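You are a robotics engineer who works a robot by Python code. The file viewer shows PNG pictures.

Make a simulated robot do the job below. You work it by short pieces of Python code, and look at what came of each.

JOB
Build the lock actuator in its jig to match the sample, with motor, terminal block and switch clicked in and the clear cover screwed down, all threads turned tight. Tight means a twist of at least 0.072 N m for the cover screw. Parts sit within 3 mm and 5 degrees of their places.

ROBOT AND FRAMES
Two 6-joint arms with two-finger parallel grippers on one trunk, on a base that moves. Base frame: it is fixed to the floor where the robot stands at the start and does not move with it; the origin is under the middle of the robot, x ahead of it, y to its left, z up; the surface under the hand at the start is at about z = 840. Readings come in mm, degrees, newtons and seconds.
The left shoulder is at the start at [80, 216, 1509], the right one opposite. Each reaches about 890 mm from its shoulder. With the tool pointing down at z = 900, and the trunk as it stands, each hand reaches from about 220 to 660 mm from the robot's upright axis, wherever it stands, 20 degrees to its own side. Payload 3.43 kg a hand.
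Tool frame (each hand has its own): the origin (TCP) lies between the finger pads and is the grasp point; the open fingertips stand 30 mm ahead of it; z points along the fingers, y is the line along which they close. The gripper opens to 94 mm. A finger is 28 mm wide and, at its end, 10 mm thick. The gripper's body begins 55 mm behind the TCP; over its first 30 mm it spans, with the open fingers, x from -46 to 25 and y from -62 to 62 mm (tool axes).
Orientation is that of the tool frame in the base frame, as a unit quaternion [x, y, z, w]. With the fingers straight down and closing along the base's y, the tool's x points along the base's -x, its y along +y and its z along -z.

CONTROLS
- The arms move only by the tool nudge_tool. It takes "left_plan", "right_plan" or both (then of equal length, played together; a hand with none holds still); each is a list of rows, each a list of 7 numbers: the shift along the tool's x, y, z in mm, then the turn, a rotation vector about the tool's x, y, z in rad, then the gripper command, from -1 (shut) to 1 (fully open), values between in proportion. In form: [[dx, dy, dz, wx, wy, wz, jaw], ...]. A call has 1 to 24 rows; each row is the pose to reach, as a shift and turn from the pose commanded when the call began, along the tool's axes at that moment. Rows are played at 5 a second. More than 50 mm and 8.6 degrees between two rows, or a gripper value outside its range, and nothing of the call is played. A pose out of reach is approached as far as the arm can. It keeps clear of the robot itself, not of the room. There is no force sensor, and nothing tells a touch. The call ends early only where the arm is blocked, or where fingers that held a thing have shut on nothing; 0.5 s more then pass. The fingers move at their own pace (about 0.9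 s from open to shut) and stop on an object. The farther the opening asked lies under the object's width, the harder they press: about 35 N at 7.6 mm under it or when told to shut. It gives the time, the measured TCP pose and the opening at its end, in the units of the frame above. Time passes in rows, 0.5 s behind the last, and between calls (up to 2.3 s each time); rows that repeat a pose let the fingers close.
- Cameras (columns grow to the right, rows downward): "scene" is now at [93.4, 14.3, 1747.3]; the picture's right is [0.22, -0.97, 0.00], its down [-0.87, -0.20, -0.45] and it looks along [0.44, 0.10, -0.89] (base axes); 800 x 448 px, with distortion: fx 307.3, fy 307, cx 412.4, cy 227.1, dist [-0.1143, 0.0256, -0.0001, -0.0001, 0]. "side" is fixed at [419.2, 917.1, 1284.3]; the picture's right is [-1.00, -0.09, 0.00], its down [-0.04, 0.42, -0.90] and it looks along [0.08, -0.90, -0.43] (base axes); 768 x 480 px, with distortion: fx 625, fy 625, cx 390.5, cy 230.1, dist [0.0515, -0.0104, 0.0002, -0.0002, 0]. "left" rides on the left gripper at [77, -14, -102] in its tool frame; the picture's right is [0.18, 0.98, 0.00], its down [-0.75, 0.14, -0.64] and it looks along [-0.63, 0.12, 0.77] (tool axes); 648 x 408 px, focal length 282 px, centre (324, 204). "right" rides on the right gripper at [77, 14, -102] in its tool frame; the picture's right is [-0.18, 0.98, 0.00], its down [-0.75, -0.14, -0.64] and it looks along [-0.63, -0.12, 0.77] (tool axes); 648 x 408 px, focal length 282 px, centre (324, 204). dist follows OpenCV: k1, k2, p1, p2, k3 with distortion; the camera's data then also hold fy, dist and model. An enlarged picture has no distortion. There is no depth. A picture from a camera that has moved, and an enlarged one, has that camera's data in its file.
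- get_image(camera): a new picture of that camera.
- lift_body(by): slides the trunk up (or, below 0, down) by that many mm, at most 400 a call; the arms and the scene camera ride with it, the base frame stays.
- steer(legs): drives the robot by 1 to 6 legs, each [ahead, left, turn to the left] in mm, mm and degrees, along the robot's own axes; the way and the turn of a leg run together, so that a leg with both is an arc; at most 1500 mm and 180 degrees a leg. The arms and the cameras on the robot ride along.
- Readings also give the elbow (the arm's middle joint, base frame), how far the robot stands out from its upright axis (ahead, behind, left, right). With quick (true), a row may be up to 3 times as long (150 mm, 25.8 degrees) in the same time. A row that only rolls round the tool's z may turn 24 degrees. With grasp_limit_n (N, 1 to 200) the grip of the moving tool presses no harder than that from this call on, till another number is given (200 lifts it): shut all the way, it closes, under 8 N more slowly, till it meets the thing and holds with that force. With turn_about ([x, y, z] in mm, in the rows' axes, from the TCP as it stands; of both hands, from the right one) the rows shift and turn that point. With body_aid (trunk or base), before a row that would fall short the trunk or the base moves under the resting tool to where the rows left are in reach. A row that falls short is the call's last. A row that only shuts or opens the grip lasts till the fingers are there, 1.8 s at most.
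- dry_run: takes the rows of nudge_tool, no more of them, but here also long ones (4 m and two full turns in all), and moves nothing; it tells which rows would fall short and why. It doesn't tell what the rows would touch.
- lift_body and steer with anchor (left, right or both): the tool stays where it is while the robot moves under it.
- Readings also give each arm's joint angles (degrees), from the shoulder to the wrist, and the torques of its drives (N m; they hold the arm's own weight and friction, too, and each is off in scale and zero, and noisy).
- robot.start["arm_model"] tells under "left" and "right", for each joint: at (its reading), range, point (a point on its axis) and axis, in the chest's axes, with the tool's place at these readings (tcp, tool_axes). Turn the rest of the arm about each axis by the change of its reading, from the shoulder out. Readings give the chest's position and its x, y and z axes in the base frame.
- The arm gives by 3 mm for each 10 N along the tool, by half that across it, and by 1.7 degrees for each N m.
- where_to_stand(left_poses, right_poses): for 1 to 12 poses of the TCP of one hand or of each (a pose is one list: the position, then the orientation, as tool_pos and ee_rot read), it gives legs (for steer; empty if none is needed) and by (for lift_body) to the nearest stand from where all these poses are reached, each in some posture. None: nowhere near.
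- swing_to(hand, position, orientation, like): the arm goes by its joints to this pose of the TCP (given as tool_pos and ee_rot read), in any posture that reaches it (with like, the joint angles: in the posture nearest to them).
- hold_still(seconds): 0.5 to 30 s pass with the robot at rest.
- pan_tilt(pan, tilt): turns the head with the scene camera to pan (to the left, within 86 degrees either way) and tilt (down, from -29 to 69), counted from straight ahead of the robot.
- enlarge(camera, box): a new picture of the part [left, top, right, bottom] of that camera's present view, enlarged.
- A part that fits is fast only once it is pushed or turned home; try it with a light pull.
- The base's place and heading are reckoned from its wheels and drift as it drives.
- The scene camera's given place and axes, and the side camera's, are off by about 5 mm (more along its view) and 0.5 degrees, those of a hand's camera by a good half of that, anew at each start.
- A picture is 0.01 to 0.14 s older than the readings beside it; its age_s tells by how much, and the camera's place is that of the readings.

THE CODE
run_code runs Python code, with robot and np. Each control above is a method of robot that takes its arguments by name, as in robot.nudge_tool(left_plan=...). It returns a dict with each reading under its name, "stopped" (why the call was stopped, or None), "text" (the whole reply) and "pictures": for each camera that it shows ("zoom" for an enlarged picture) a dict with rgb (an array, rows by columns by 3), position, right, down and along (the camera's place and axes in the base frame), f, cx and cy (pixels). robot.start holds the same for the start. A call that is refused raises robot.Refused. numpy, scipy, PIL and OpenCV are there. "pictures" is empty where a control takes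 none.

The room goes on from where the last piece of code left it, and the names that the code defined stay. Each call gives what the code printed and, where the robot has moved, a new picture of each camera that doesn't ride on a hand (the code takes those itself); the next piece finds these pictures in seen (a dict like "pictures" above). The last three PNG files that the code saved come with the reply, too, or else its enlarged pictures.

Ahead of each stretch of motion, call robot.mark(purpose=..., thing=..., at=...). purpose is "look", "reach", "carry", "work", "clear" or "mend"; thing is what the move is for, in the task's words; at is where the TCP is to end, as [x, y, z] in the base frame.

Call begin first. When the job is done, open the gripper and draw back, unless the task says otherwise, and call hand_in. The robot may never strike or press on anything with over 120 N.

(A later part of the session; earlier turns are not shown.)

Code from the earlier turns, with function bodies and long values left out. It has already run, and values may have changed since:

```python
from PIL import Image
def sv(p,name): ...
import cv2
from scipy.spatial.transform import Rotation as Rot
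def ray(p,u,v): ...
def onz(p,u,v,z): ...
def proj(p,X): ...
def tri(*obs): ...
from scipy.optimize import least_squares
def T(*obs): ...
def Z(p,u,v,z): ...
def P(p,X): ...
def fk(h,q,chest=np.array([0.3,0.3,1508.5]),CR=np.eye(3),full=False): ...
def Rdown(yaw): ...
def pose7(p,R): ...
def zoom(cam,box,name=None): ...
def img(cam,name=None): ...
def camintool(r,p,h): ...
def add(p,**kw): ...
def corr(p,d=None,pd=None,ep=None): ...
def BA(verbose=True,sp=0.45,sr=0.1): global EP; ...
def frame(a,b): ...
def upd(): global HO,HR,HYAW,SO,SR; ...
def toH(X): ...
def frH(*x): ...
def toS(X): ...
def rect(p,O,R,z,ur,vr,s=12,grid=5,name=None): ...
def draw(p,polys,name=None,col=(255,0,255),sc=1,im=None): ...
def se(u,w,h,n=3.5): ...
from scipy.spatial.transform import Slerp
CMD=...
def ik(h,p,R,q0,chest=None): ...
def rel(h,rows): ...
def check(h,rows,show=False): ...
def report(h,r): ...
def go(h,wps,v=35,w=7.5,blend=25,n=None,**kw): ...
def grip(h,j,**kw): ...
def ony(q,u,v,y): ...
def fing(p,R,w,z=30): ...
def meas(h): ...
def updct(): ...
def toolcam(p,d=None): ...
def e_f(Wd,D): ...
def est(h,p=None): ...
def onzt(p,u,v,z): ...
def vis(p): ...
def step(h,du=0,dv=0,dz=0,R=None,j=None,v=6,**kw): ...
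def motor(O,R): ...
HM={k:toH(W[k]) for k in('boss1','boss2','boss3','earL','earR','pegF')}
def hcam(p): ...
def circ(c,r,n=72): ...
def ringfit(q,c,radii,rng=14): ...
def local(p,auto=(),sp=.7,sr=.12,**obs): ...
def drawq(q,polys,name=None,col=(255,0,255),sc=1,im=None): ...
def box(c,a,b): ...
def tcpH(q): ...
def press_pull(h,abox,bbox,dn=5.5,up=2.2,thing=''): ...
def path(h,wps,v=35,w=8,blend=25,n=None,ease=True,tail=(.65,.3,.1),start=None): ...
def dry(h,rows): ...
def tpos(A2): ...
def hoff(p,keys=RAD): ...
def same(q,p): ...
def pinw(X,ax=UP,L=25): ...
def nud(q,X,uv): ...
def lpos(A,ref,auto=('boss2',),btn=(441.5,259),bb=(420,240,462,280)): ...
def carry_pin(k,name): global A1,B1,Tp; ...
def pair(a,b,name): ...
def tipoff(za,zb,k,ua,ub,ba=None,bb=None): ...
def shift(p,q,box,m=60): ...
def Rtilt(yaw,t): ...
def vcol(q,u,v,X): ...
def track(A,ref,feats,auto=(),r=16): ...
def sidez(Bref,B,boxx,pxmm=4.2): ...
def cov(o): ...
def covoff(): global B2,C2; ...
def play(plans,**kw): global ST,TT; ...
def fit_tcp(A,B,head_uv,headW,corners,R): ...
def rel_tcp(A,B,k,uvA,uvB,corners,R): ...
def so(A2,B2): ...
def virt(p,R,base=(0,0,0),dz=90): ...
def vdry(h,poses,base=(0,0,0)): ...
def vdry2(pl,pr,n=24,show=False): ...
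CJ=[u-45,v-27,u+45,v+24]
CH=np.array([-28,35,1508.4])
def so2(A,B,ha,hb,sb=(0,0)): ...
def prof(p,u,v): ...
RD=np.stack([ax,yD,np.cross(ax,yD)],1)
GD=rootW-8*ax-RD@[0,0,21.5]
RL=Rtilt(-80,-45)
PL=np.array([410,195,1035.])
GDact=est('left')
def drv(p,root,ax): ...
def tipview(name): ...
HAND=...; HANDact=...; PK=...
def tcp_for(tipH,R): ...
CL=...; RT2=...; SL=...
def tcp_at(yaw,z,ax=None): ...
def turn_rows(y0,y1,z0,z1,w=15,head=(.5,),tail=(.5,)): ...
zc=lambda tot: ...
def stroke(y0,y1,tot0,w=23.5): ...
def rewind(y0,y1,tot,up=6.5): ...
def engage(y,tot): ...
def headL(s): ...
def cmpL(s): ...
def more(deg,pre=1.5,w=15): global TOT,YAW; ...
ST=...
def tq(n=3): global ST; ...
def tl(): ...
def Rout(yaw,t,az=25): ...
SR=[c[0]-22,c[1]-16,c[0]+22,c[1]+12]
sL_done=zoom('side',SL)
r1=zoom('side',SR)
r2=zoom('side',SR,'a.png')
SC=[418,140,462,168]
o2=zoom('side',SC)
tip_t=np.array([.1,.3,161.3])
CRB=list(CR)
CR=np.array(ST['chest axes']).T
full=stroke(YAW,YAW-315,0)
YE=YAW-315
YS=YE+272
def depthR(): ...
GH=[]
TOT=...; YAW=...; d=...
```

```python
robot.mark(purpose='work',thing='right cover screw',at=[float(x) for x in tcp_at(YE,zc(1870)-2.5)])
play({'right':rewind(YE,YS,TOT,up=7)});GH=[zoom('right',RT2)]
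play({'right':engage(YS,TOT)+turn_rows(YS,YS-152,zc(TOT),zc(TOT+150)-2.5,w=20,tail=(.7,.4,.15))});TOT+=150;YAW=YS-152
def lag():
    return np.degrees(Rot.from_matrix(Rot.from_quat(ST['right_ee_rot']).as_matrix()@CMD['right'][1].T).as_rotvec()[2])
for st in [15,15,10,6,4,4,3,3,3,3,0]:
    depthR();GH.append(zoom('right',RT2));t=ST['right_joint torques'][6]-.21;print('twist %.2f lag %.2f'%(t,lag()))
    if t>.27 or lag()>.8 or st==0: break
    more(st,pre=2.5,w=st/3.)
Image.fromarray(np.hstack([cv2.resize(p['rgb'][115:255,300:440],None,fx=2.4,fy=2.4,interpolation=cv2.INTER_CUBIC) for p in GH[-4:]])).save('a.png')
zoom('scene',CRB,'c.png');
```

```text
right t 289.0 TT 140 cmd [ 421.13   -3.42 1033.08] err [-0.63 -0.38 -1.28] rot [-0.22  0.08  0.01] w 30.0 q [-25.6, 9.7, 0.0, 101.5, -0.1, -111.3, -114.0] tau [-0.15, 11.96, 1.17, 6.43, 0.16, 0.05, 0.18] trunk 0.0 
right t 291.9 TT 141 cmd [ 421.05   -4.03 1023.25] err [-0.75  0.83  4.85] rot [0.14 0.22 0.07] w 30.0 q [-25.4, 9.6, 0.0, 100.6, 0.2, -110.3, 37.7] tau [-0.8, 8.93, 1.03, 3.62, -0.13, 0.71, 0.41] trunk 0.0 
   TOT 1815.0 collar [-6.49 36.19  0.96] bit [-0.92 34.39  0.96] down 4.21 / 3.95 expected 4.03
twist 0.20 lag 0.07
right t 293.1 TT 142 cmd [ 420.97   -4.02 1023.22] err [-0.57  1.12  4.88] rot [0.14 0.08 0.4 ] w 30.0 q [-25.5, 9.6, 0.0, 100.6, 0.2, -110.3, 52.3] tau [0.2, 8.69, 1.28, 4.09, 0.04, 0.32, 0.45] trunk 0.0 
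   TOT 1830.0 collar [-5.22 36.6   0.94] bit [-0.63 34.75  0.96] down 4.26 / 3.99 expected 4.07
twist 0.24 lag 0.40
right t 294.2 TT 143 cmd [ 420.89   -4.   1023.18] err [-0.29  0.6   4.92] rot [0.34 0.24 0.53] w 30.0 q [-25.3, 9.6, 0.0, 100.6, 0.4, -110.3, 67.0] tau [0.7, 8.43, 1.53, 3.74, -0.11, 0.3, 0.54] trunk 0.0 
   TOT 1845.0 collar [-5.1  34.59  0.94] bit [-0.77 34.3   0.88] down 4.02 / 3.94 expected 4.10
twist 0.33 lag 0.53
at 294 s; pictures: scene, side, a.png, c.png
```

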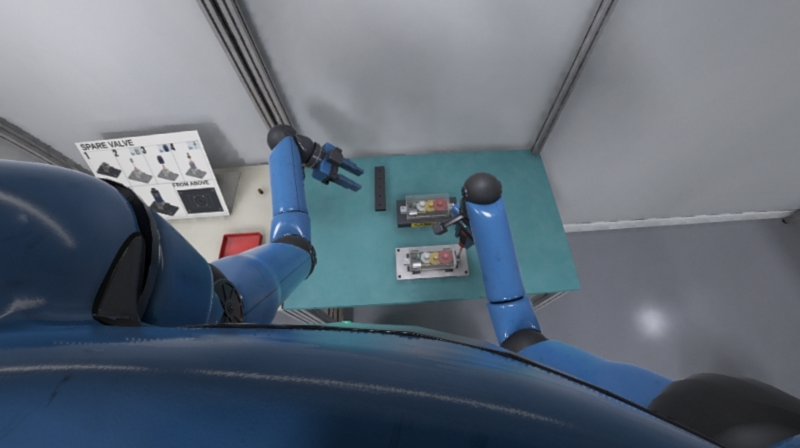

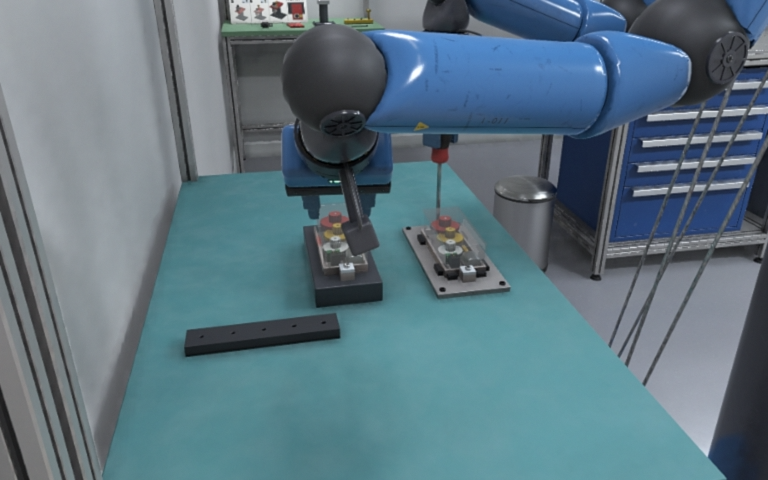

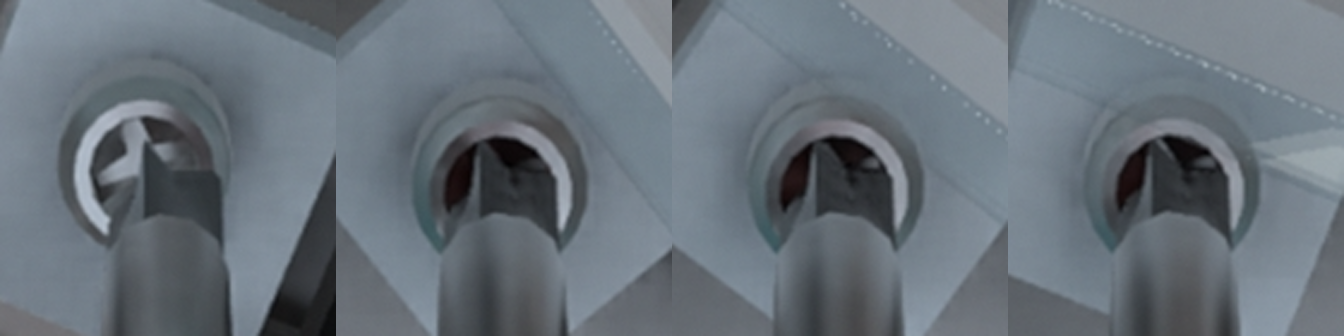

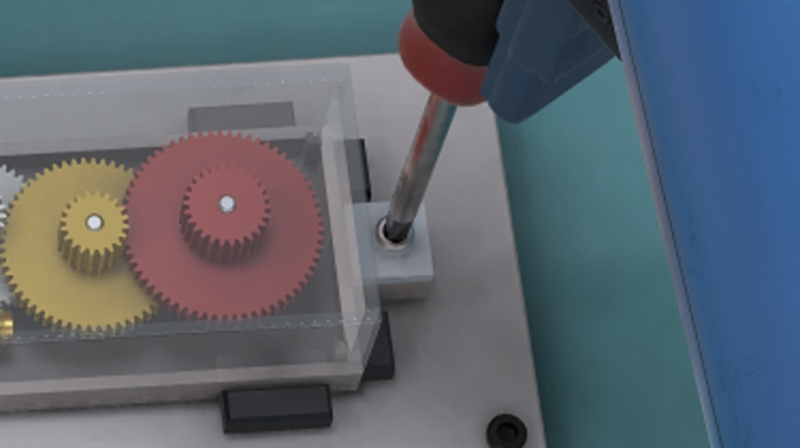

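```python
print(HAND);print(HANDact);print(PL,RL,GD,RD,GDact,PK,CMD['left'],YAW)
pr,Rr=HAND['right'];print('tip at handover',pr+Rr@tip_t,toH(pr+Rr@tip_t))
for q7 in (-120,0,120):
    q=np.array(ST['right_joint angles']);q[6]=q7;print(ik('right',pr,Rr,q))
```

```text
{'left': [array([ 410.,  195., 1035.]), array([[-0.12,  0.98,  0.12],
       [ 0.7 ,  0.17, -0.7 ],
       [-0.71, -0.  , -0.71]])], 'right': [array([ 419.27,  143.32, 1055.14]), array([[ 0.98,  0.12, -0.13],
       [ 0.18, -0.7 ,  0.69],
       [-0.01, -0.71, -0.71]])]}
{'left': (array([ 411.53,  195.27, 1035.22]), array([[-0.13,  0.98,  0.11],
       [ 0.7 ,  0.17, -0.7 ],
       [-0.71, -0.01, -0.71]])), 'right': (array([ 419.67,  143.3 , 1054.93]), array([[ 0.98,  0.12, -0.13],
       [ 0.18, -0.7 ,  0.69],
       [-0.01, -0.71, -0.71]]))}
[ 410.  195. 1035.] [[-0.12  0.98  0.12]
 [ 0.7   0.17 -0.7 ]
 [-0.71  0.   -0.71]] [515.31 429.39 874.57] [[-1.    0.05  0.06]
 [ 0.05  1.   -0.  ]
 [-0.06 -0.   -1.  ]] (array([514.34, 429.61, 874.3 ]), array([[-1.  ,  0.05,  0.06],
       [ 0.05,  1.  , -0.  ],
       [-0.06,  0.  , -1.  ]])) [ 520.  335. 1045.] [array([ 520.,  335., 1045.]), array([[-0.12,  0.98,  0.12],
       [ 0.7 ,  0.17, -0.7 ],
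       [-0.71,  0.  , -0.71]])] -42.0
tip at handover [397.88 255.19 940.92] [-175.52   53.33   80.28]
(array([ -24.46,   12.77,    0.  ,   90.46,   43.39,  -89.84, -160.2 ]), np.float64(2.604285855983375e-13), np.float64(11.800144080245502))
(array([ -24.46,   12.77,    0.  ,   90.46,   43.39,  -89.84, -160.2 ]), np.float64(1.6999460382001788e-13), np.float64(11.80014408024553))
(array([-24.46,  12.77,   0.  ,  90.46,  43.39, -89.84, 199.8 ]), np.float64(2.5085720112499477e-13), np.float64(-27.800144080245587))
at 294 s; pictures: none, as the robot has not moved
```

```python
Rr2=Rr@np.diag([-1.,-1,1])
t0=toH(CMD['right'][0]+CMD['right'][1]@tip_t);print(t0)
def tp(u,v,z,y,t):
    R=Rout(y,t);return (tcp_for((u,v,z),R),R,0.)
first=[tp(t0[0],t0[1],t0[2]+2,YAW+1.2,0),tp(t0[0],t0[1],t0[2]+7,YAW+1.5,0),tp(t0[0]+.5,t0[1],t0[2]+16,YAW+2,0.3),tp(t0[0]+2.5,t0[1]+.5,30,YAW+6,2.8),tp(t0[0]+4,1,44,YAW+12,6.5),tp(t0[0]+1,2,56,YAW+18,9.5)]
Rm=Slerp([0,1],Rot.from_matrix([first[-1][1],Rr2]))(.4).as_matrix()
pm=first[-1][0]*.6+pr*.4+np.array([0,0,10])
rest=path('right',[(pm,Rm,0),(pr,Rr2,0)],v=22,w=6.5,blend=25,start=first[-1])
rows=first+rest
for p,R,j in rows: print(toH(p+R@tip_t).round(0),end=' ')
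c=check('right',rows);print(c)
PL0=PL-45*RL[:,2]
lrows=path('left',[(PL-65*RL[:,2]+np.array([25,8,0]),RL,42),(PL0,RL,42)],v=35,n=len(rows))
print(check('left',lrows))
mx=max(np.degrees(Rot.from_matrix(a[1].T@b[1]).magnitude()) for a,b in zip(rows,rows[1:]));print(len(rows),mx)
d_=robot.dry_run(right_plan=rel('right',rows),left_plan=rel('left',lrows));print(d_['text'])
assert c[1]>1.5 and mx<8.5 and d_.get('every row is in reach') is not None
robot.mark(purpose='carry',thing='screwdriver',at=[float(x) for x in pr])
play({'right':rows,'left':lrows})
pl=img('left','a.png');zoom('scene',CJ,'b.png');
```

```text
[79.08  0.99  1.24]
[79.  1.  3.] [79.  1.  8.] [80.  1. 17.] [82.  1. 30.] [83.  1. 44.] [80.  2. 56.] [64.  7. 57.] [33. 17. 59.] [ 2. 25. 63.] [-29.  32.  66.] [-60.  38.  68.] [-90.  44.  70.] [-119.   48.   73.] [-147.   51.   76.] [-165.   52.   79.] [-173.   53.   80.] [-176.   53.   81.] (np.float64(0.0), np.float64(2.6), array([-24.5,  12.8,   0. ,  90.5,  43.4, -89.8,  19.8]))
(np.float64(0.0), np.float64(3.0), array([  19.6,   -0.1,    0. ,  108.6,   47.8, -109.8,  -83.3]))
17 7.0482257488130955
every row is in reach
right t 297.8 TT 144 cmd [ 419.27  143.32 1055.14] err [0.53 0.38 0.86] rot [ 0.04 -0.27 -0.17] w 29.9 q [-24.7, 12.3, 0.0, 91.2, 43.1, -89.6, 20.2] tau [-0.54, 12.46, 0.77, 6.66, 0.94, 0.51, 0.2] trunk 0.0 
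left t 297.8 TT 144 cmd [ 404.47  226.34 1066.82] err [ 1.43 -0.44 -2.32] rot [0.34 0.14 0.23] w 42.0 q [19.6, -0.4, 0.0, 108.9, 47.5, -109.9, -83.3] tau [-0.46, 11.53, -0.38, 6.44, 0.79, 0.2, 0.0] trunk 0.0
at 298 s; pictures: scene, side, a.png, b.png
```

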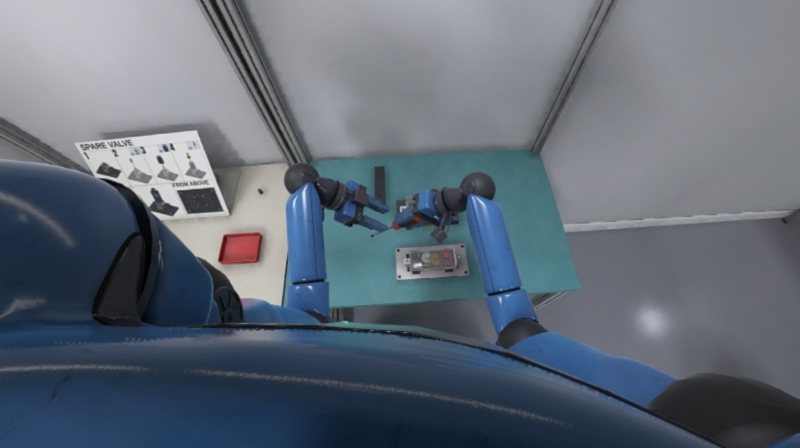

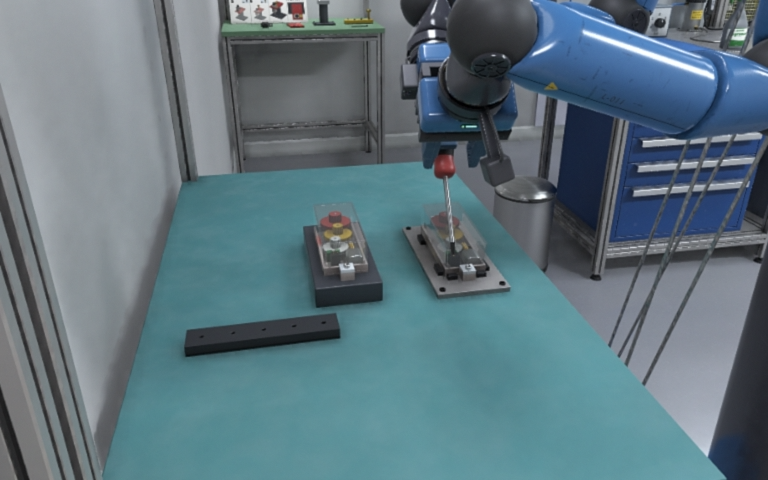

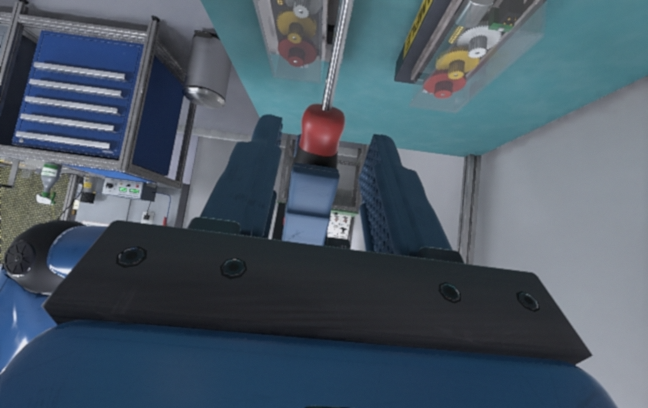

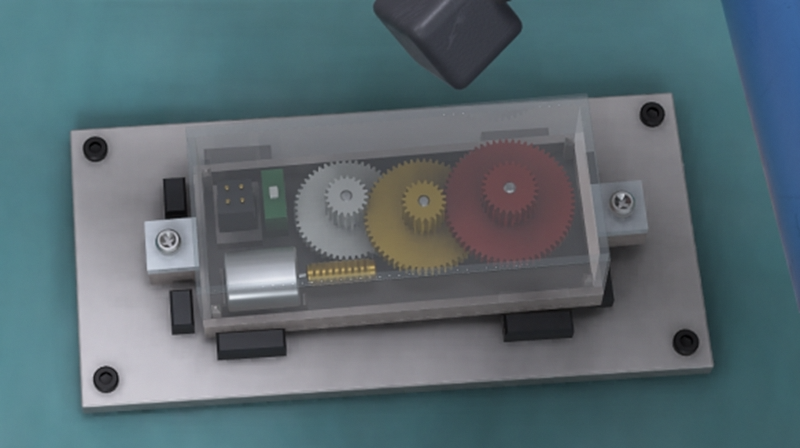

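```python
z1_=zoom('side',[400,195,515,300],'a.png');z2_=zoom('side',SL);z3_=zoom('side',[405,215,449,253]);pair(z2_['rgb'],z3_['rgb'],'b.png')
k3=zoom('scene',CRB);k4=zoom('scene',CL);pair(k4['rgb'],k3['rgb'],'c.png')
```

```text
at 298 s; pictures: a.png, b.png, c.png
```

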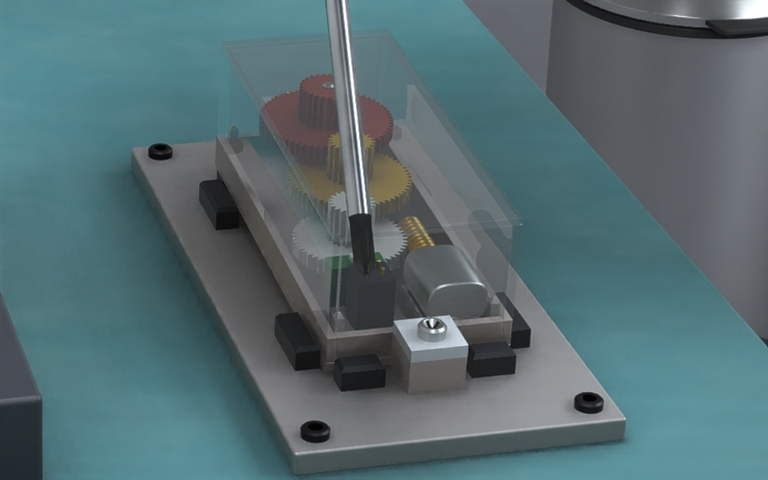

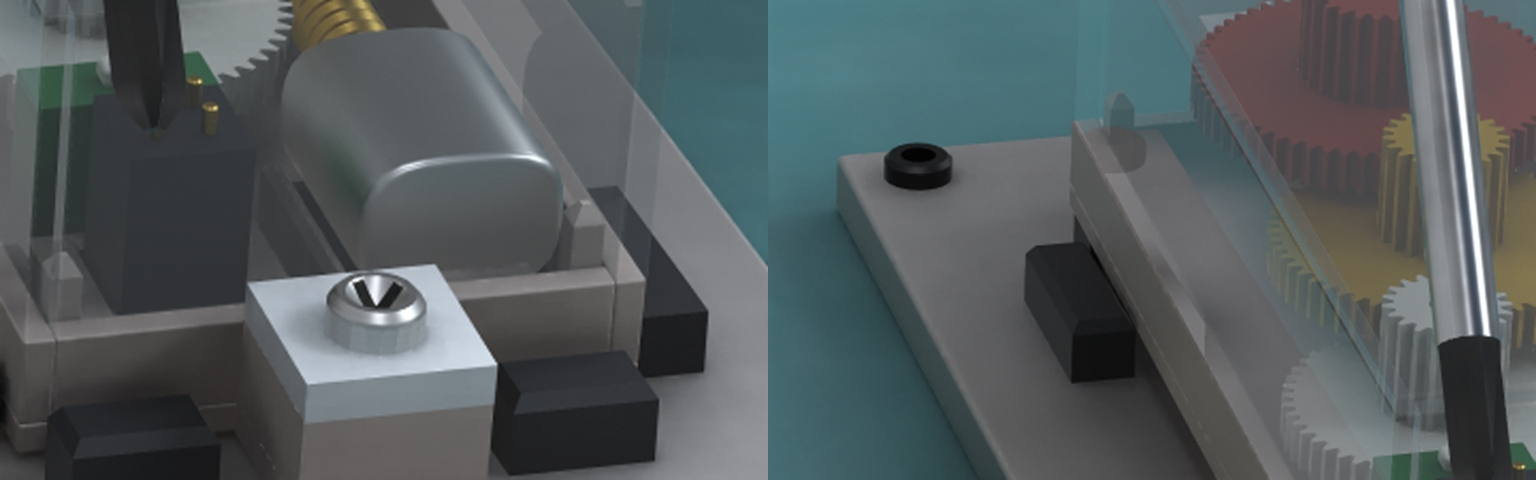

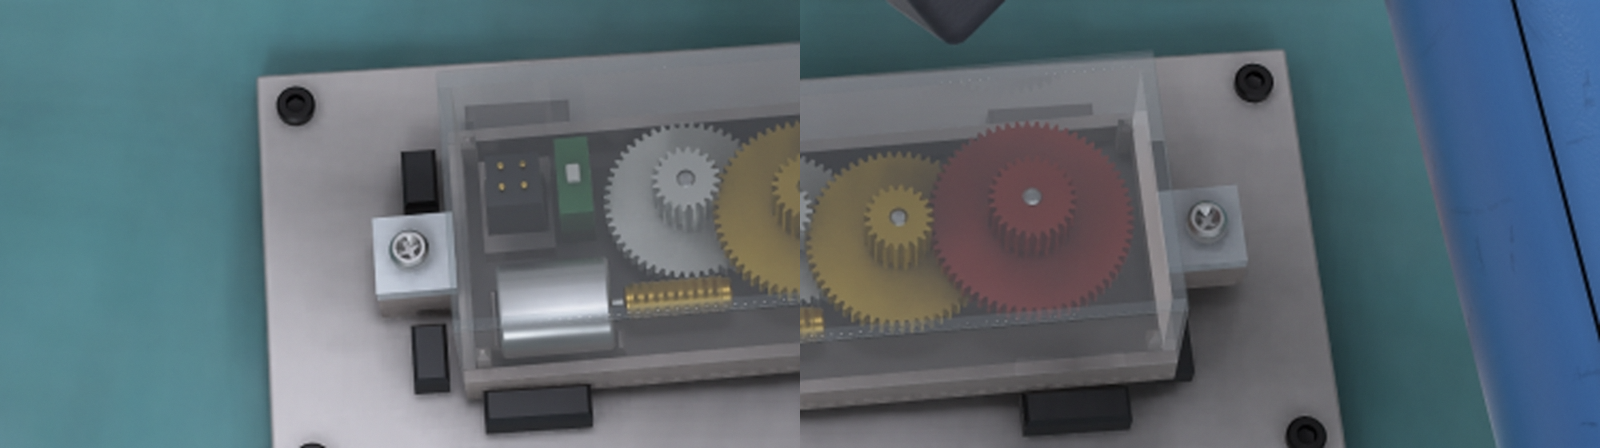

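```python
print({k:np.round(v,1) for k,v in HM.items()})
kc=zoom('scene',CJ)
def pp(p,X): return np.ravel(P(p,frH(*X))).round(1)
for nm,X in [('sL',(-79.06,0,7.85)),('sR',(79.06,0,7.85))]:
    print(nm,pp(k4,X),pp(k3,X),pp(z2_,X),pp(z3_,X),pp(z1_,X))
sv(z1_,'a.png');sv(z3_,'b.png');sv(k3,'c.png')
```

```text
{'boss1': array([-16. ,   7.2,  -1.1]), 'boss2': array([10.2,  0. ,  6.9]), 'boss3': array([38.9, -0. , 13.9]), 'earL': array([-79.1,  -0. ,   0. ]), 'earR': array([79.1, -0. , -0. ]), 'pegF': array([-41.1,  18.2,  -3. ]), 'btn': array([-41.1,  13.1,  11.6]), 'postN': array([-64., -25.,   6.]), 'postF': array([-64. ,  25.3,   6. ]), 'p1': array([-16. ,   7.2,  16.8]), 'p2': array([10.2,  0. , 24.8]), 'p3': array([38.9, -0. , 31.8]), 'tp': array([-54.5,  12. ,  15.8]), 'cL': array([-79.1,  -0. ,   4. ]), 'cR': array([79.1, -0. ,  4. ]), 'sL': array([-79.1,  -0. ,  11.8]), 'sR': array([79.1, -0. , 11.8])}
sL [399.9 250.2] [-307.9  280.9] [382.4 309.2] [905.8 654.9] [433.9 328.6]
sR [1103.5  206. ] [395.7 236.7] [ -89.  -392.1] [518.1  78.2] [293.5 119.7]
at 298 s; pictures: a.png, b.png, c.png
```

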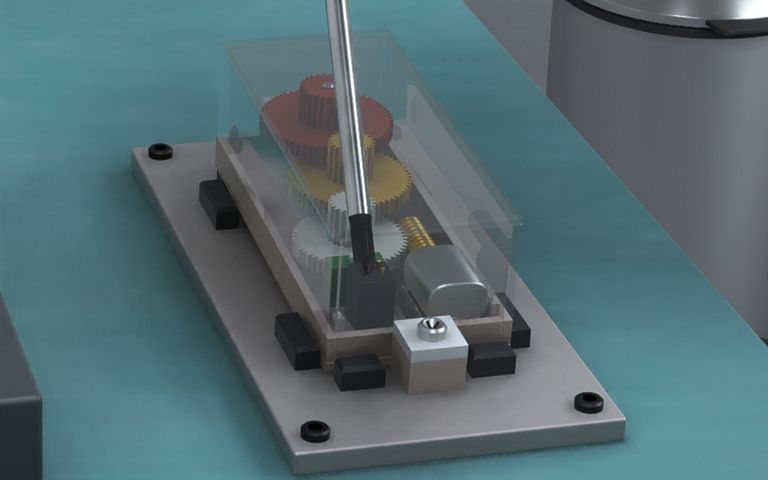

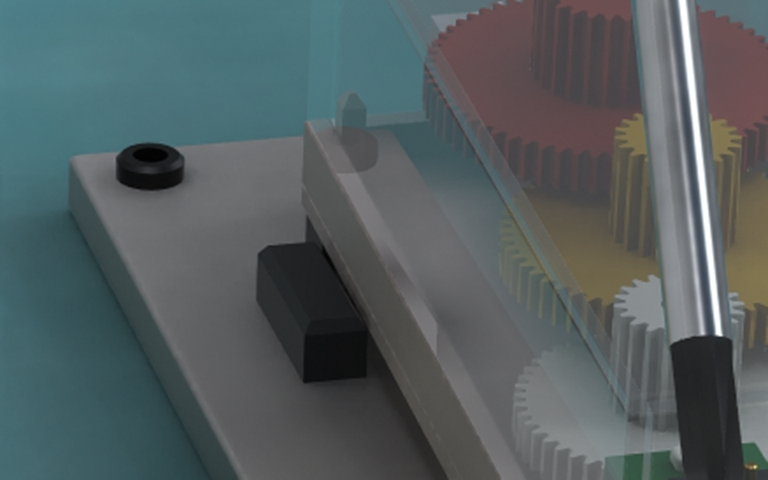

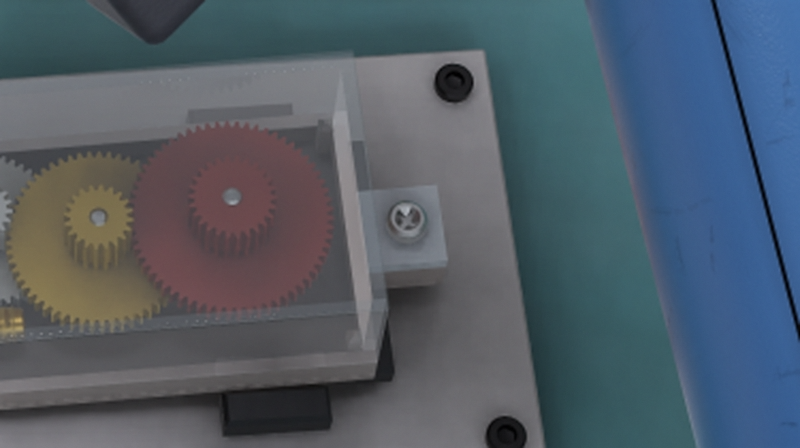

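```python
OB=[(k4,(-79.06,0,7.85),(408,246)),(z2_,(-79.06,0,7.85),(376,292)),(k3,(79.06,0,7.85),(407,217)),(k3,HM['p3'],(232,197)),(z1_,HM['p3'],(329,85)),(k3,HM['p2'],(98.5,217)),(k4,HM['p1'],(686,178)),
    (z3_,(64,25.2,6),(351,94)),(z2_,HM['postF'],(60,252)),(z2_,HM['postN'],(582,200))]
def fitH(OB):
    def f(x):
        R=Rot.from_rotvec(np.radians(x[3:])).as_matrix();o=[]
        for p,X,uv in OB:
            W=frH(*(R@np.array(X)+x[:3]));o+=list((np.ravel(P(p,W))-uv)/p['f']*np.linalg.norm(W-np.array(p['position'])))
        return np.array(o)
    s=least_squares(f,np.zeros(6));print('shift',s.x[:3],'rot',s.x[3:],'res',s.fun.round(1));return s.x
HX=fitH(OB)
el,er=est('left'),est('right')
ax=er[1][:,2];cpt=er[0]+51*ax
print('collar in left frame',el[1].T@(cpt-el[0]),'axis',el[1].T@ax)
a,b=HANDact['left'],HANDact['right'];print('before',a[1].T@(b[0]+51*b[1][:,2]-a[0]),a[1].T@b[1][:,2])
```

```text
shift [1.93 0.58 4.87] rot [ 0.56 -2.77  0.23] res [-0.2  0.3 -0.1 -0.1 -0.1  0.5 -0.2 -0.2 -0.6 -0.2  0.1  0.2 -0.1  0.4
 -0.2 -0.1 -0.1 -0.2 -0.2  0.1]
collar in left frame [-0.79 -0.44 65.54] axis [ 1.   -0.    0.01]
before [-0.17 -1.37 23.25] [ 1. -0.  0.]
at 298 s; pictures: none, as the robot has not moved
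```

```python
tg=PL-1.0*RL[:,2]
robot.mark(purpose='reach',thing='screwdriver',at=[float(x) for x in tg])
rows=path('left',[(tg,RL,42)],v=14,blend=0)+[(tg,RL,0.)]
print(check('left',rows))
play({'left':rows},grasp_limit_n=200)
el,er=est('left'),est('right');ax=er[1][:,2];cpt=er[0]+51*ax
COL=el[1].T@(cpt-el[0]);AXD=el[1].T@ax;print(COL,AXD)
img('left','a.png');zoom('scene',[350,185,450,245],'b.png');
```

```text
(np.float64(0.0), np.float64(6.2), array([  14.5,   -1.5,    0. ,  104.5,   46.2, -102.4,  -84. ]))
left t 300.0 TT 145 cmd [ 409.88  195.7  1035.71] err [0.72 0.4  0.59] rot [ 0.18  0.3  -0.2 ] w 26.7 q [14.5, -1.7, 0.0, 104.7, 46.0, -102.7, -83.9] tau [-0.1, 12.0, -0.37, 6.04, 0.63, 0.35, 0.04] trunk 0.0 
[ 0.81  0.33 23.51] [ 1.   -0.    0.01]
at 300 s; pictures: scene, side, a.png, b.png
```

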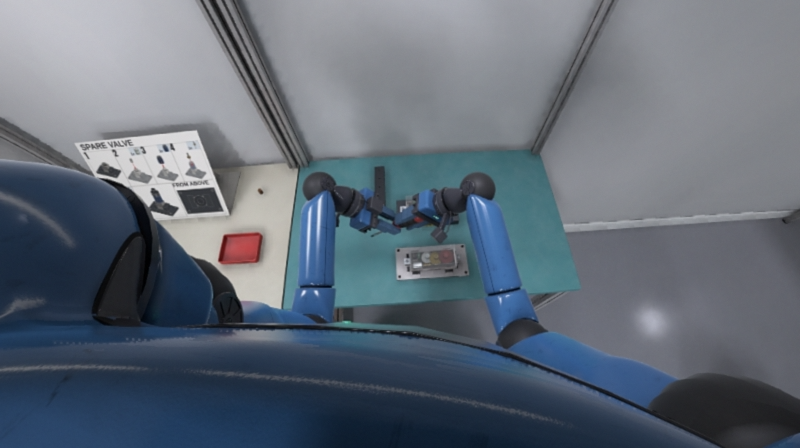

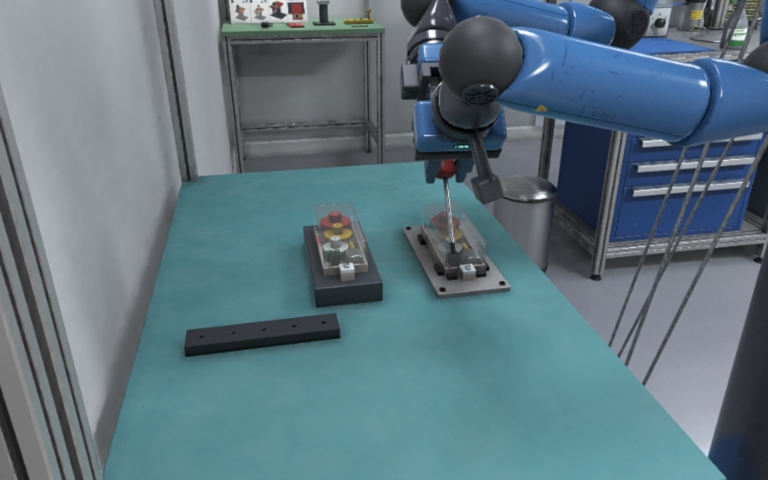

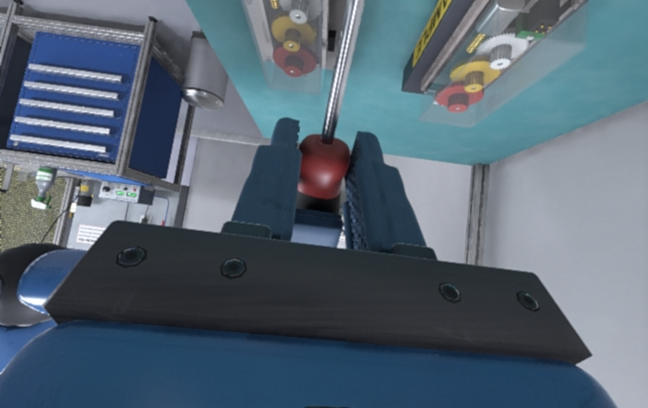

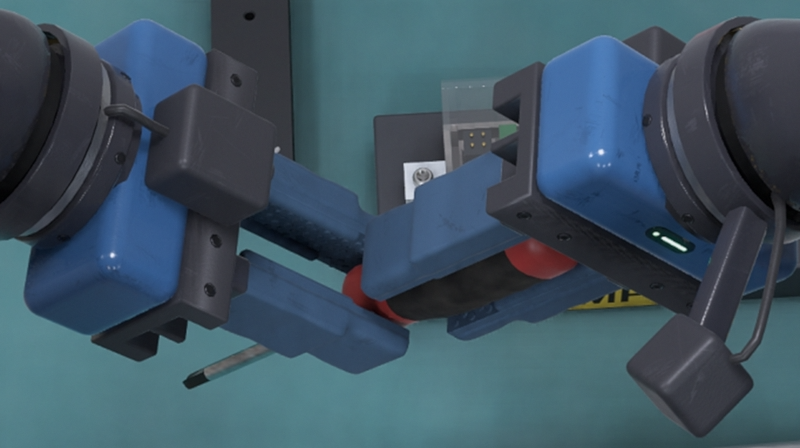

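```python
RX=Rot.from_rotvec(np.radians(HX[3:])).as_matrix()
gH=np.array([30.,0,38.])   # TCP in the actuator's own frame: fingertips 8 mm above the wall top
RG1=Rdown(HYAW+90); RG0=HR@RX@HR.T@RG1
G0=frH(*(RX@gH+HX[:3]));G1=frH(*gH)
print(G0,G1,RG1[:,0],HR[:,0])
pre=G0-45*RG0[:,2]
pl0=CMD['left'][0];axw=RL[:,0]
N=23
lrows=path('left',[(pl0+45*axw,RL,0),(np.array([470,340,965.]),Rtilt(-40,-18),0),(GD+[0,0,40],RD,0),(GD+[0,0,8],RD,0)],v=20,w=6,blend=18,n=N)
rrows=path('right',[(pr-45*Rr2[:,2],Rr2,52),(pre+np.array([0,-10,35]),RG0,80),(pre,RG0,80)],v=20,w=7.5,blend=18,n=N,start=(pr,Rr2,52.))
print(check('left',lrows),check('right',rrows))
for nm,rw in(('l',lrows),('r',rrows)): print(nm,max(np.degrees(Rot.from_matrix(a[1].T@b[1]).magnitude()) for a,b in zip(rw,rw[1:])),max(np.linalg.norm(a[0]-b[0]) for a,b in zip(rw,rw[1:])))
for (a,Ra,_),(b,Rb,j) in zip(lrows,rrows):
    end=a+Ra@(COL-92*AXD);tip=a+Ra@(COL+110*AXD)
    print('handle end in right frame',(Rb.T@(end-b)).round(0),'tip',tip.round(0),'end z',end[2].round(0),'rTCP H',toH(b).round(0))
```

```text
[406.26  43.04 904.92] [405.94  43.01 898.64] [ 0.29 -0.96  0.  ] [ 0.29 -0.96  0.  ]
(np.float64(0.0), np.float64(12.6), array([ 21.4,  24.8,   0. ,  52.2,   1.5, -73.8, -25. ])) (np.float64(0.0), np.float64(4.7), array([-33.7,  10.1,   0. ,  86. ,  -2.8, -96.3, -73.3]))
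l 5.38616599387041 17.953886646234647
r 6.622176885229561 17.659138360612125
handle end in right frame [ -0.   1. -22.] tip [398. 262. 934.] end z 1078.0 rTCP H [-56.  41. 201.]
handle end in right frame [-0.  1. 14.] tip [396. 275. 921.] end z 1065.0 rTCP H [-44.  40. 213.]
handle end in right frame [-6.  3. 43.] tip [394. 288. 912.] end z 1053.0 rTCP H [-33.  38. 221.]
handle end in right frame [-22.   9.  60.] tip [394. 303. 907.] end z 1044.0 rTCP H [-27.  36. 220.]
handle end in right frame [-47.  15.  68.] tip [394. 318. 907.] end z 1035.0 rTCP H [-22.  33. 214.]
handle end in right frame [-73.  17.  75.] tip [394. 333. 906.] end z 1026.0 rTCP H [-18.  31. 207.]
handle end in right frame [-101.   15.   79.] tip [394. 347. 906.] end z 1017.0 rTCP H [-14.  28. 201.]
handle end in right frame [-129.    9.   82.] tip [393. 360. 906.] end z 1008.0 rTCP H [ -9.  26. 195.]
handle end in right frame [-158.   -1.   84.] tip [394. 372. 906.] end z 998.0 rTCP H [ -5.  23. 188.]
handle end in right frame [-185.  -15.   84.] tip [394. 383. 907.] end z 989.0 rTCP H [ -1.  20. 182.]
handle end in right frame [-212.  -33.   83.] tip [394. 394. 907.] end z 980.0 rTCP H [  3.  18. 175.]
handle end in right frame [-236.  -56.   81.] tip [394. 403. 906.] end z 970.0 rTCP H [  8.  15. 169.]
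handle end in right frame [-259.  -82.   79.] tip [394. 409. 904.] end z 961.0 rTCP H [ 12.  13. 163.]
handle end in right frame [-278. -112.   77.] tip [394. 415. 900.] end z 950.0 rTCP H [ 16.  10. 156.]
handle end in right frame [-294. -146.   75.] tip [395. 420. 897.] end z 940.0 rTCP H [ 20.   7. 150.]
handle end in right frame [-305. -182.   73.] tip [396. 424. 894.] end z 930.0 rTCP H [ 25.   5. 143.]
handle end in right frame [-313. -221.   72.] tip [398. 428. 891.] end z 920.0 rTCP H [ 29.   2. 137.]
handle end in right frame [-315. -261.   72.] tip [401. 431. 888.] end z 910.0 rTCP H [ 33.  -0. 131.]
handle end in right frame [-315. -293.   72.] tip [404. 434. 882.] end z 899.0 rTCP H [ 35.  -2. 121.]
handle end in right frame [-313. -305.   72.] tip [406. 435. 870.] end z 884.0 rTCP H [ 33.  -2. 107.]
handle end in right frame [-310. -304.   72.] tip [406. 435. 859.] end z 872.0 rTCP H [30. -1. 96.]
handle end in right frame [-309. -304.   73.] tip [406. 435. 853.] end z 867.0 rTCP H [28. -0. 91.]
handle end in right frame [-308. -304.   73.] tip [406. 435. 852.] end z 865.0 rTCP H [28. -0. 89.]
at 300 s; pictures: none, as the robot has not moved
```

```python
L_=[(pl0,RL,0.)]+lrows;R_=[(pr,Rr2,52.)]+rrows
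d_=robot.dry_run(right_plan=rel('right',R_),left_plan=rel('left',L_));print(d_['text'])
assert 'every row is in reach' in d_['text']
robot.mark(purpose='carry',thing='screwdriver',at=[float(x) for x in GD])
play({'left':L_,'right':R_})
za=zoom('side',[230,330,480,480],'a.png');pR=img('right','b.png');img('left','c.png');
```

```text
every row is in reach
left t 306.0 TT 146 cmd [515.31 429.39 882.57] err [-1.51 -0.69 -1.57] rot [-0.13  0.24 -0.19] w 26.7 q [21.6, 24.3, 0.0, 52.8, 1.4, -74.2, -25.4] tau [-0.24, 21.74, -0.29, 6.39, 0.09, -0.01, 0.03] trunk 0.0 
right t 306.0 TT 146 cmd [405.21  45.   949.86] err [0.09 1.6  0.24] rot [-0.14  0.29 -0.12] w 81.1 q [-34.1, 9.9, 0.0, 86.1, -2.8, -96.7, -72.9] tau [-0.04, 12.21, 1.13, 6.79, 0.06, 0.03, 0.23] trunk 0.0
at 306 s; pictures: scene, side, a.png, b.png, c.png
```

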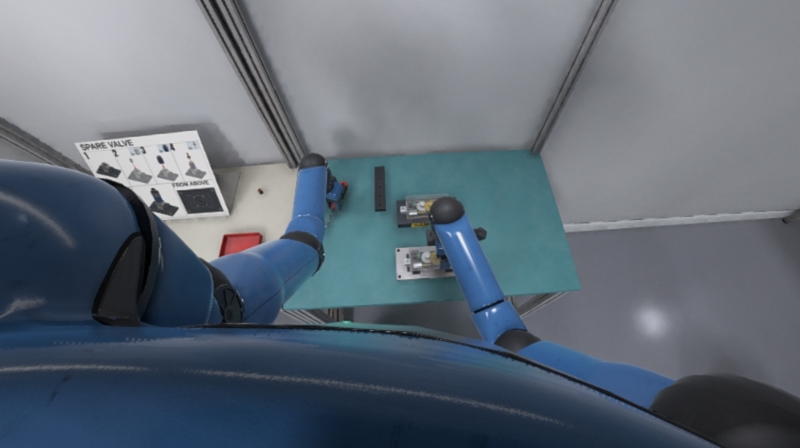

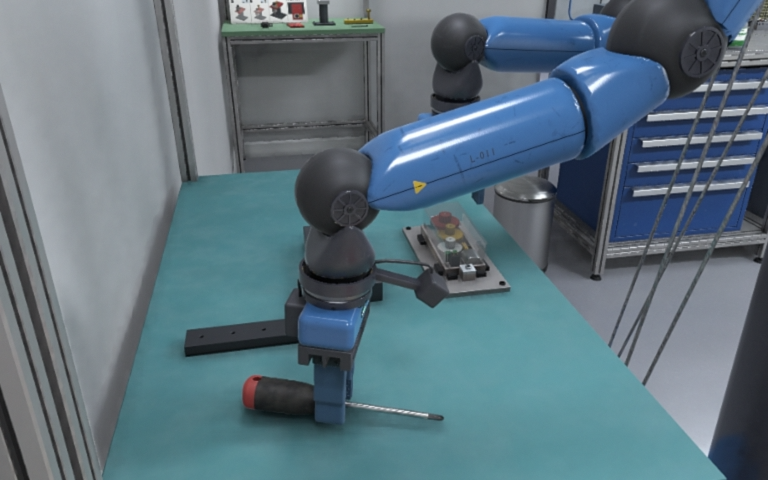

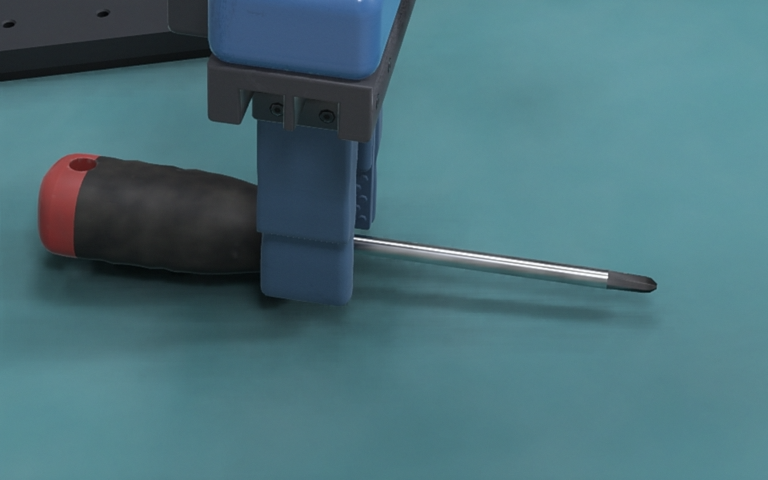

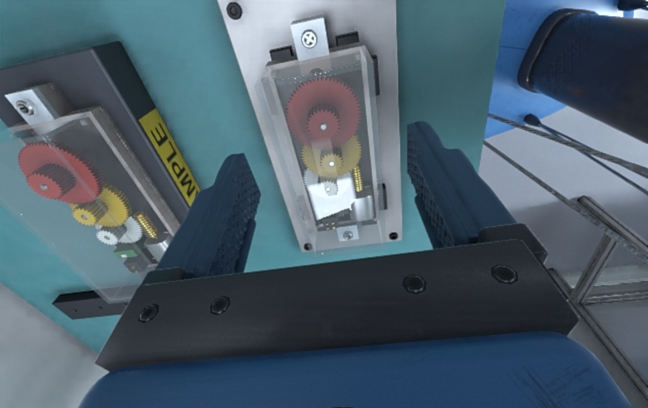

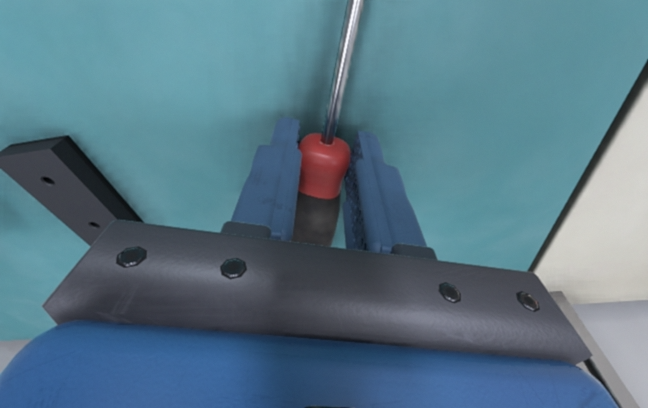

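```python
tg=GD+np.array([0,0,-.2])
rows=path('left',[(tg,RD,0)],v=3,blend=0)+[(tg,RD,42.)]
play({'left':rows})
za=zoom('side',[230,330,480,480],'a.png');img('left','b.png');pRz=zoom('right',[230,0,410,113],'c.png')
```

```text
left t 307.4 TT 147 cmd [515.31 429.39 874.37] err [-1.81  0.21 -1.27] rot [0.09 0.24 0.28] w 42.3 q [21.6, 24.9, 0.0, 50.3, 1.4, -72.2, -24.9] tau [-0.4, 22.62, -0.45, 5.68, 0.06, 0.05, 0.02] trunk 0.0
at 307 s; pictures: scene, side, a.png, b.png, c.png
```

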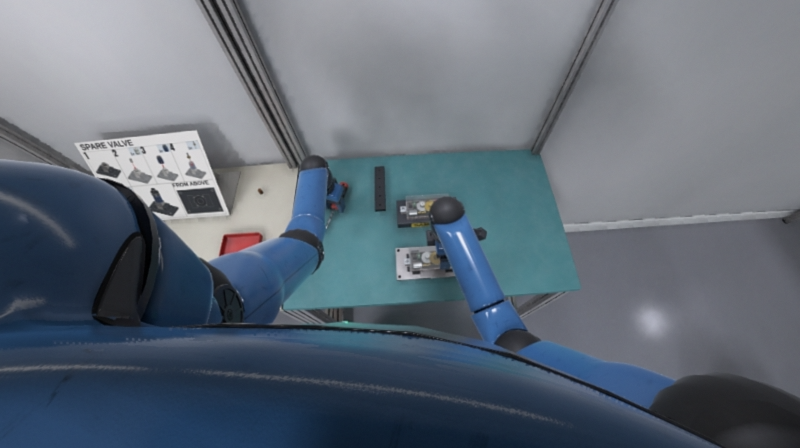

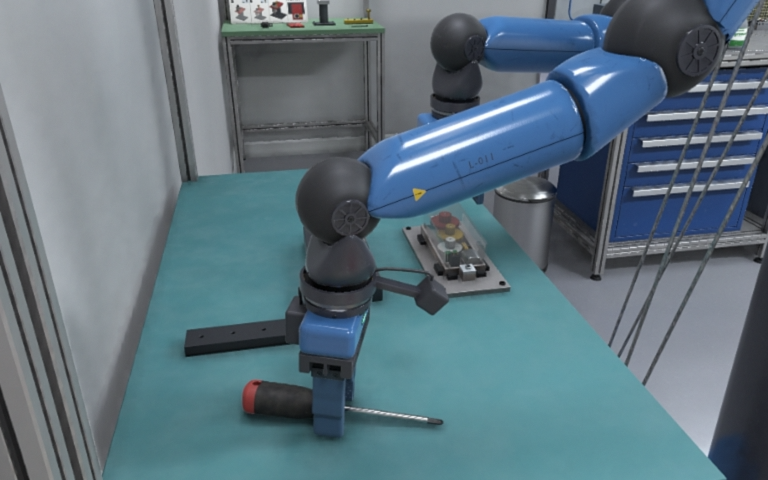

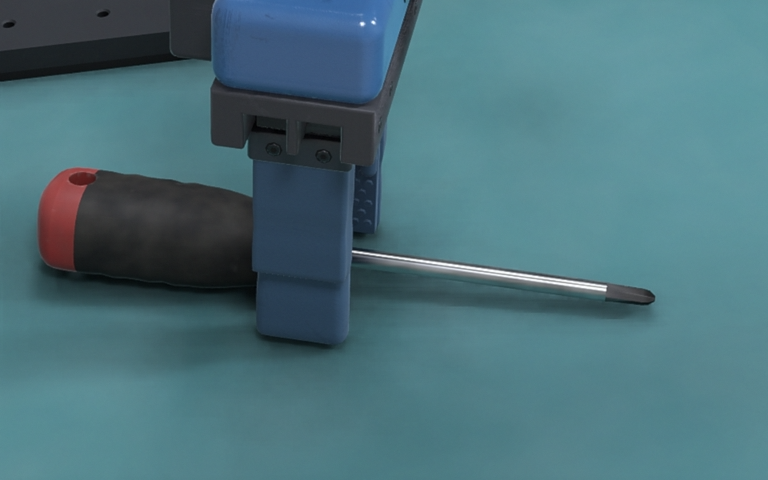

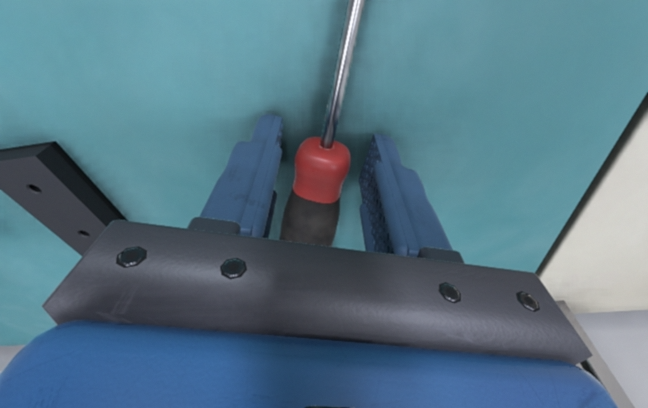

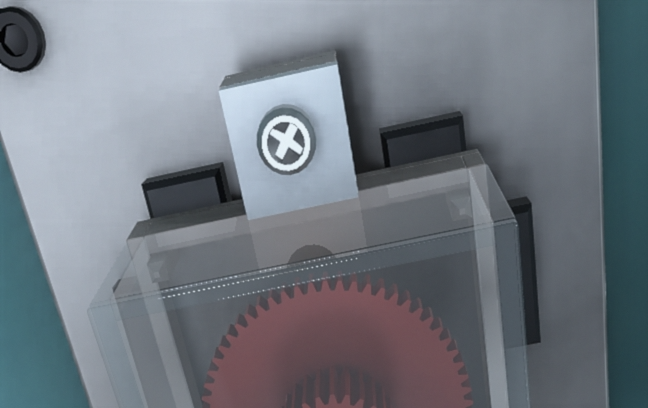

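```python
N=10
LF=np.array([510,430,1060.])
lrows=path('left',[(GD+[0,0,45],RD,48),(LF,Rdown(-3),94)],v=26,blend=10,n=N)
rrows=path('right',[(G0,RG0,80)],v=8,blend=0,n=N)
print(check('left',lrows),check('right',rrows))
robot.mark(purpose='mend',thing='lock actuator',at=[float(x) for x in G0])
play({'left':lrows,'right':rrows})
er=est('right');print('TCP in actuator frame',RX.T@(toH(er[0])-HX[:3]))
m0=zoom('side',[400,185,515,300],'a.png');mr0=img('right','b.png');mL0=zoom('side',SL);m30=zoom('side',[405,215,449,253])
```

```text
(np.float64(0.0), np.float64(5.3), array([  21.1,   24.1,    0. ,   85.7,   -0. , -109.7,  -24.3])) (np.float64(0.0), np.float64(19.3), array([-33.4,  10.7,   0. ,  77.1,  -2.8, -88. , -73.2]))
left t 309.9 TT 148 cmd [ 510.  430. 1060.] err [-0.4  0.5 -0.3] rot [0.12 0.23 0.36] w 93.5 q [21.2, 23.7, 0.0, 86.1, -0.2, -110.0, -24.2] tau [0.02, 23.03, -0.42, 6.1, 0.03, 0.08, 0.04] trunk 0.0 
right t 309.9 TT 148 cmd [406.26  43.04 904.92] err [1.04 0.56 0.98] rot [-0.14  0.29 -0.12] w 81.1 q [-33.6, 10.6, 0.0, 77.0, -2.8, -88.2, -72.9] tau [-0.19, 12.17, 0.9, 6.83, 0.02, 0.0, 0.1] trunk 0.0 
TCP in actuator frame [29.75  0.83 37.98]
at 310 s; pictures: scene, side, a.png, b.png
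```

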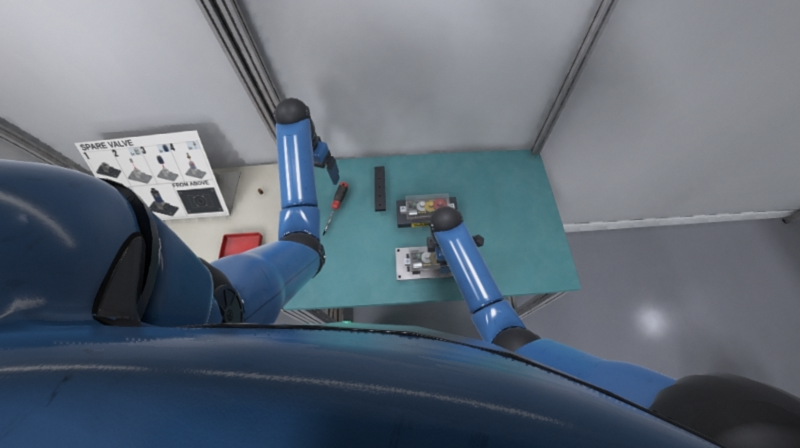

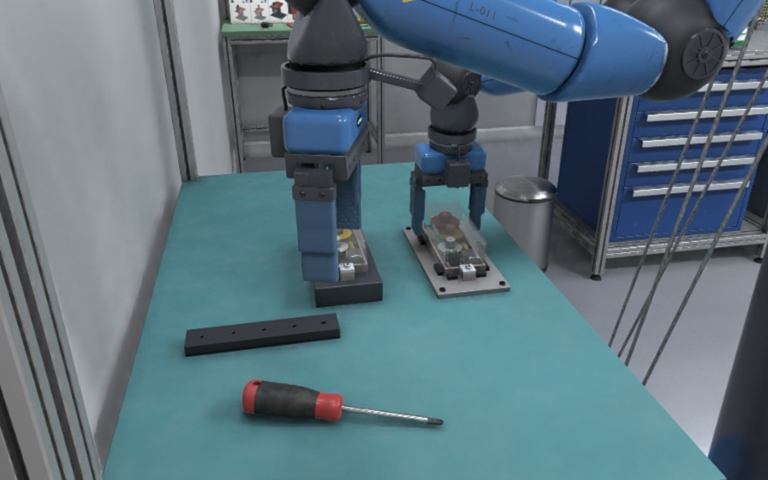

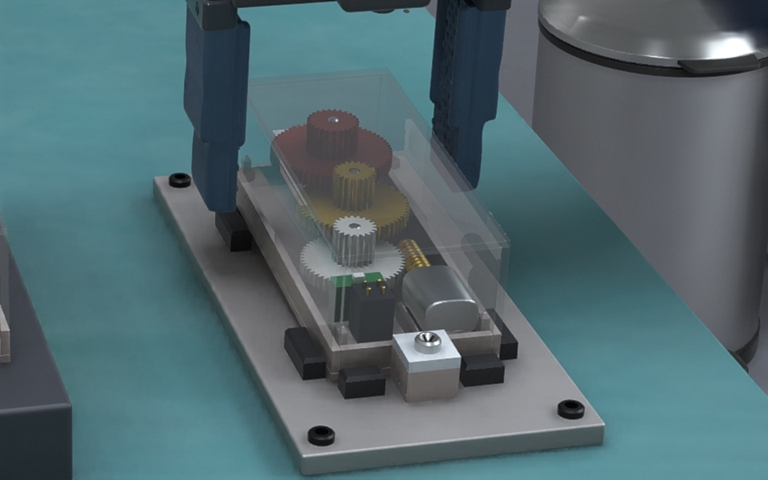

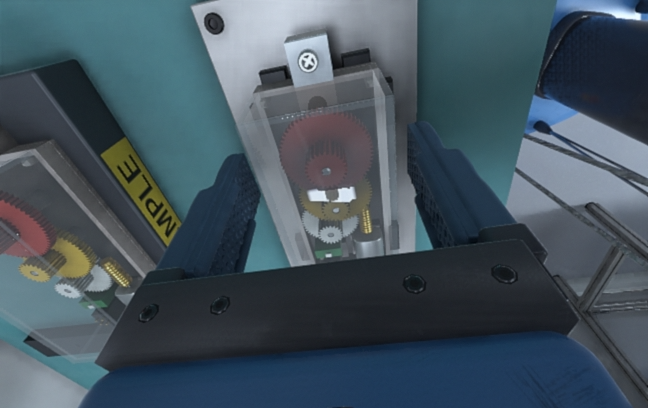

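```python
def hp(x,j=0.):
    R=Rot.from_rotvec(np.radians(x[3:])).as_matrix();return (frH(*(R@gH+np.array(x[:3]))),HR@R@HR.T@RG1,j)
robot.mark(purpose='mend',thing='lock actuator',at=[float(x) for x in G1])
rows=[(G0,RG0,0.),hp([1.2,.4,5.4,.5,-2.77,.2]),hp([0,.2,5.5,.35,-2.77,.1]),hp([-.5,0,5,.2,-2.65,0]),hp([-.5,0,3.8,.1,-2.1,0]),hp([-.35,0,2.5,0,-1.4,0]),hp([-.2,0,1.1,0,-.7,0]),hp([-.1,0,-.1,0,-.15,0]),hp([-.1,0,-1.,0,0,0])]
play({'right':rows},grasp_limit_n=15)
m1=zoom('side',[400,185,515,300],'a.png');mr1=img('right','b.png');mL1=zoom('side',SL);m31=zoom('side',SR);pair(mL1['rgb'],m31['rgb'],'c.png')
print(shift(sL_done,mL1,(250,285,510,450),25),shift(r1,m31,(410,210,600,400),40))
```

```text
right t 313.2 TT 149 cmd [405.91  43.11 897.64] err [ 1.69  0.49 -0.34] rot [ 0.05 -0.32 -0.05] w 64.1 q [-32.4, 10.2, 0.0, 76.5, -0.1, -86.4, -74.0] tau [0.01, 10.29, 1.08, 4.97, 0.18, -0.72, 0.14] trunk 0.0 
[ 4.77 -0.34  0.97] [ 1.5  -0.33  0.71]
at 313 s; pictures: scene, side, a.png, b.png, c.png
```

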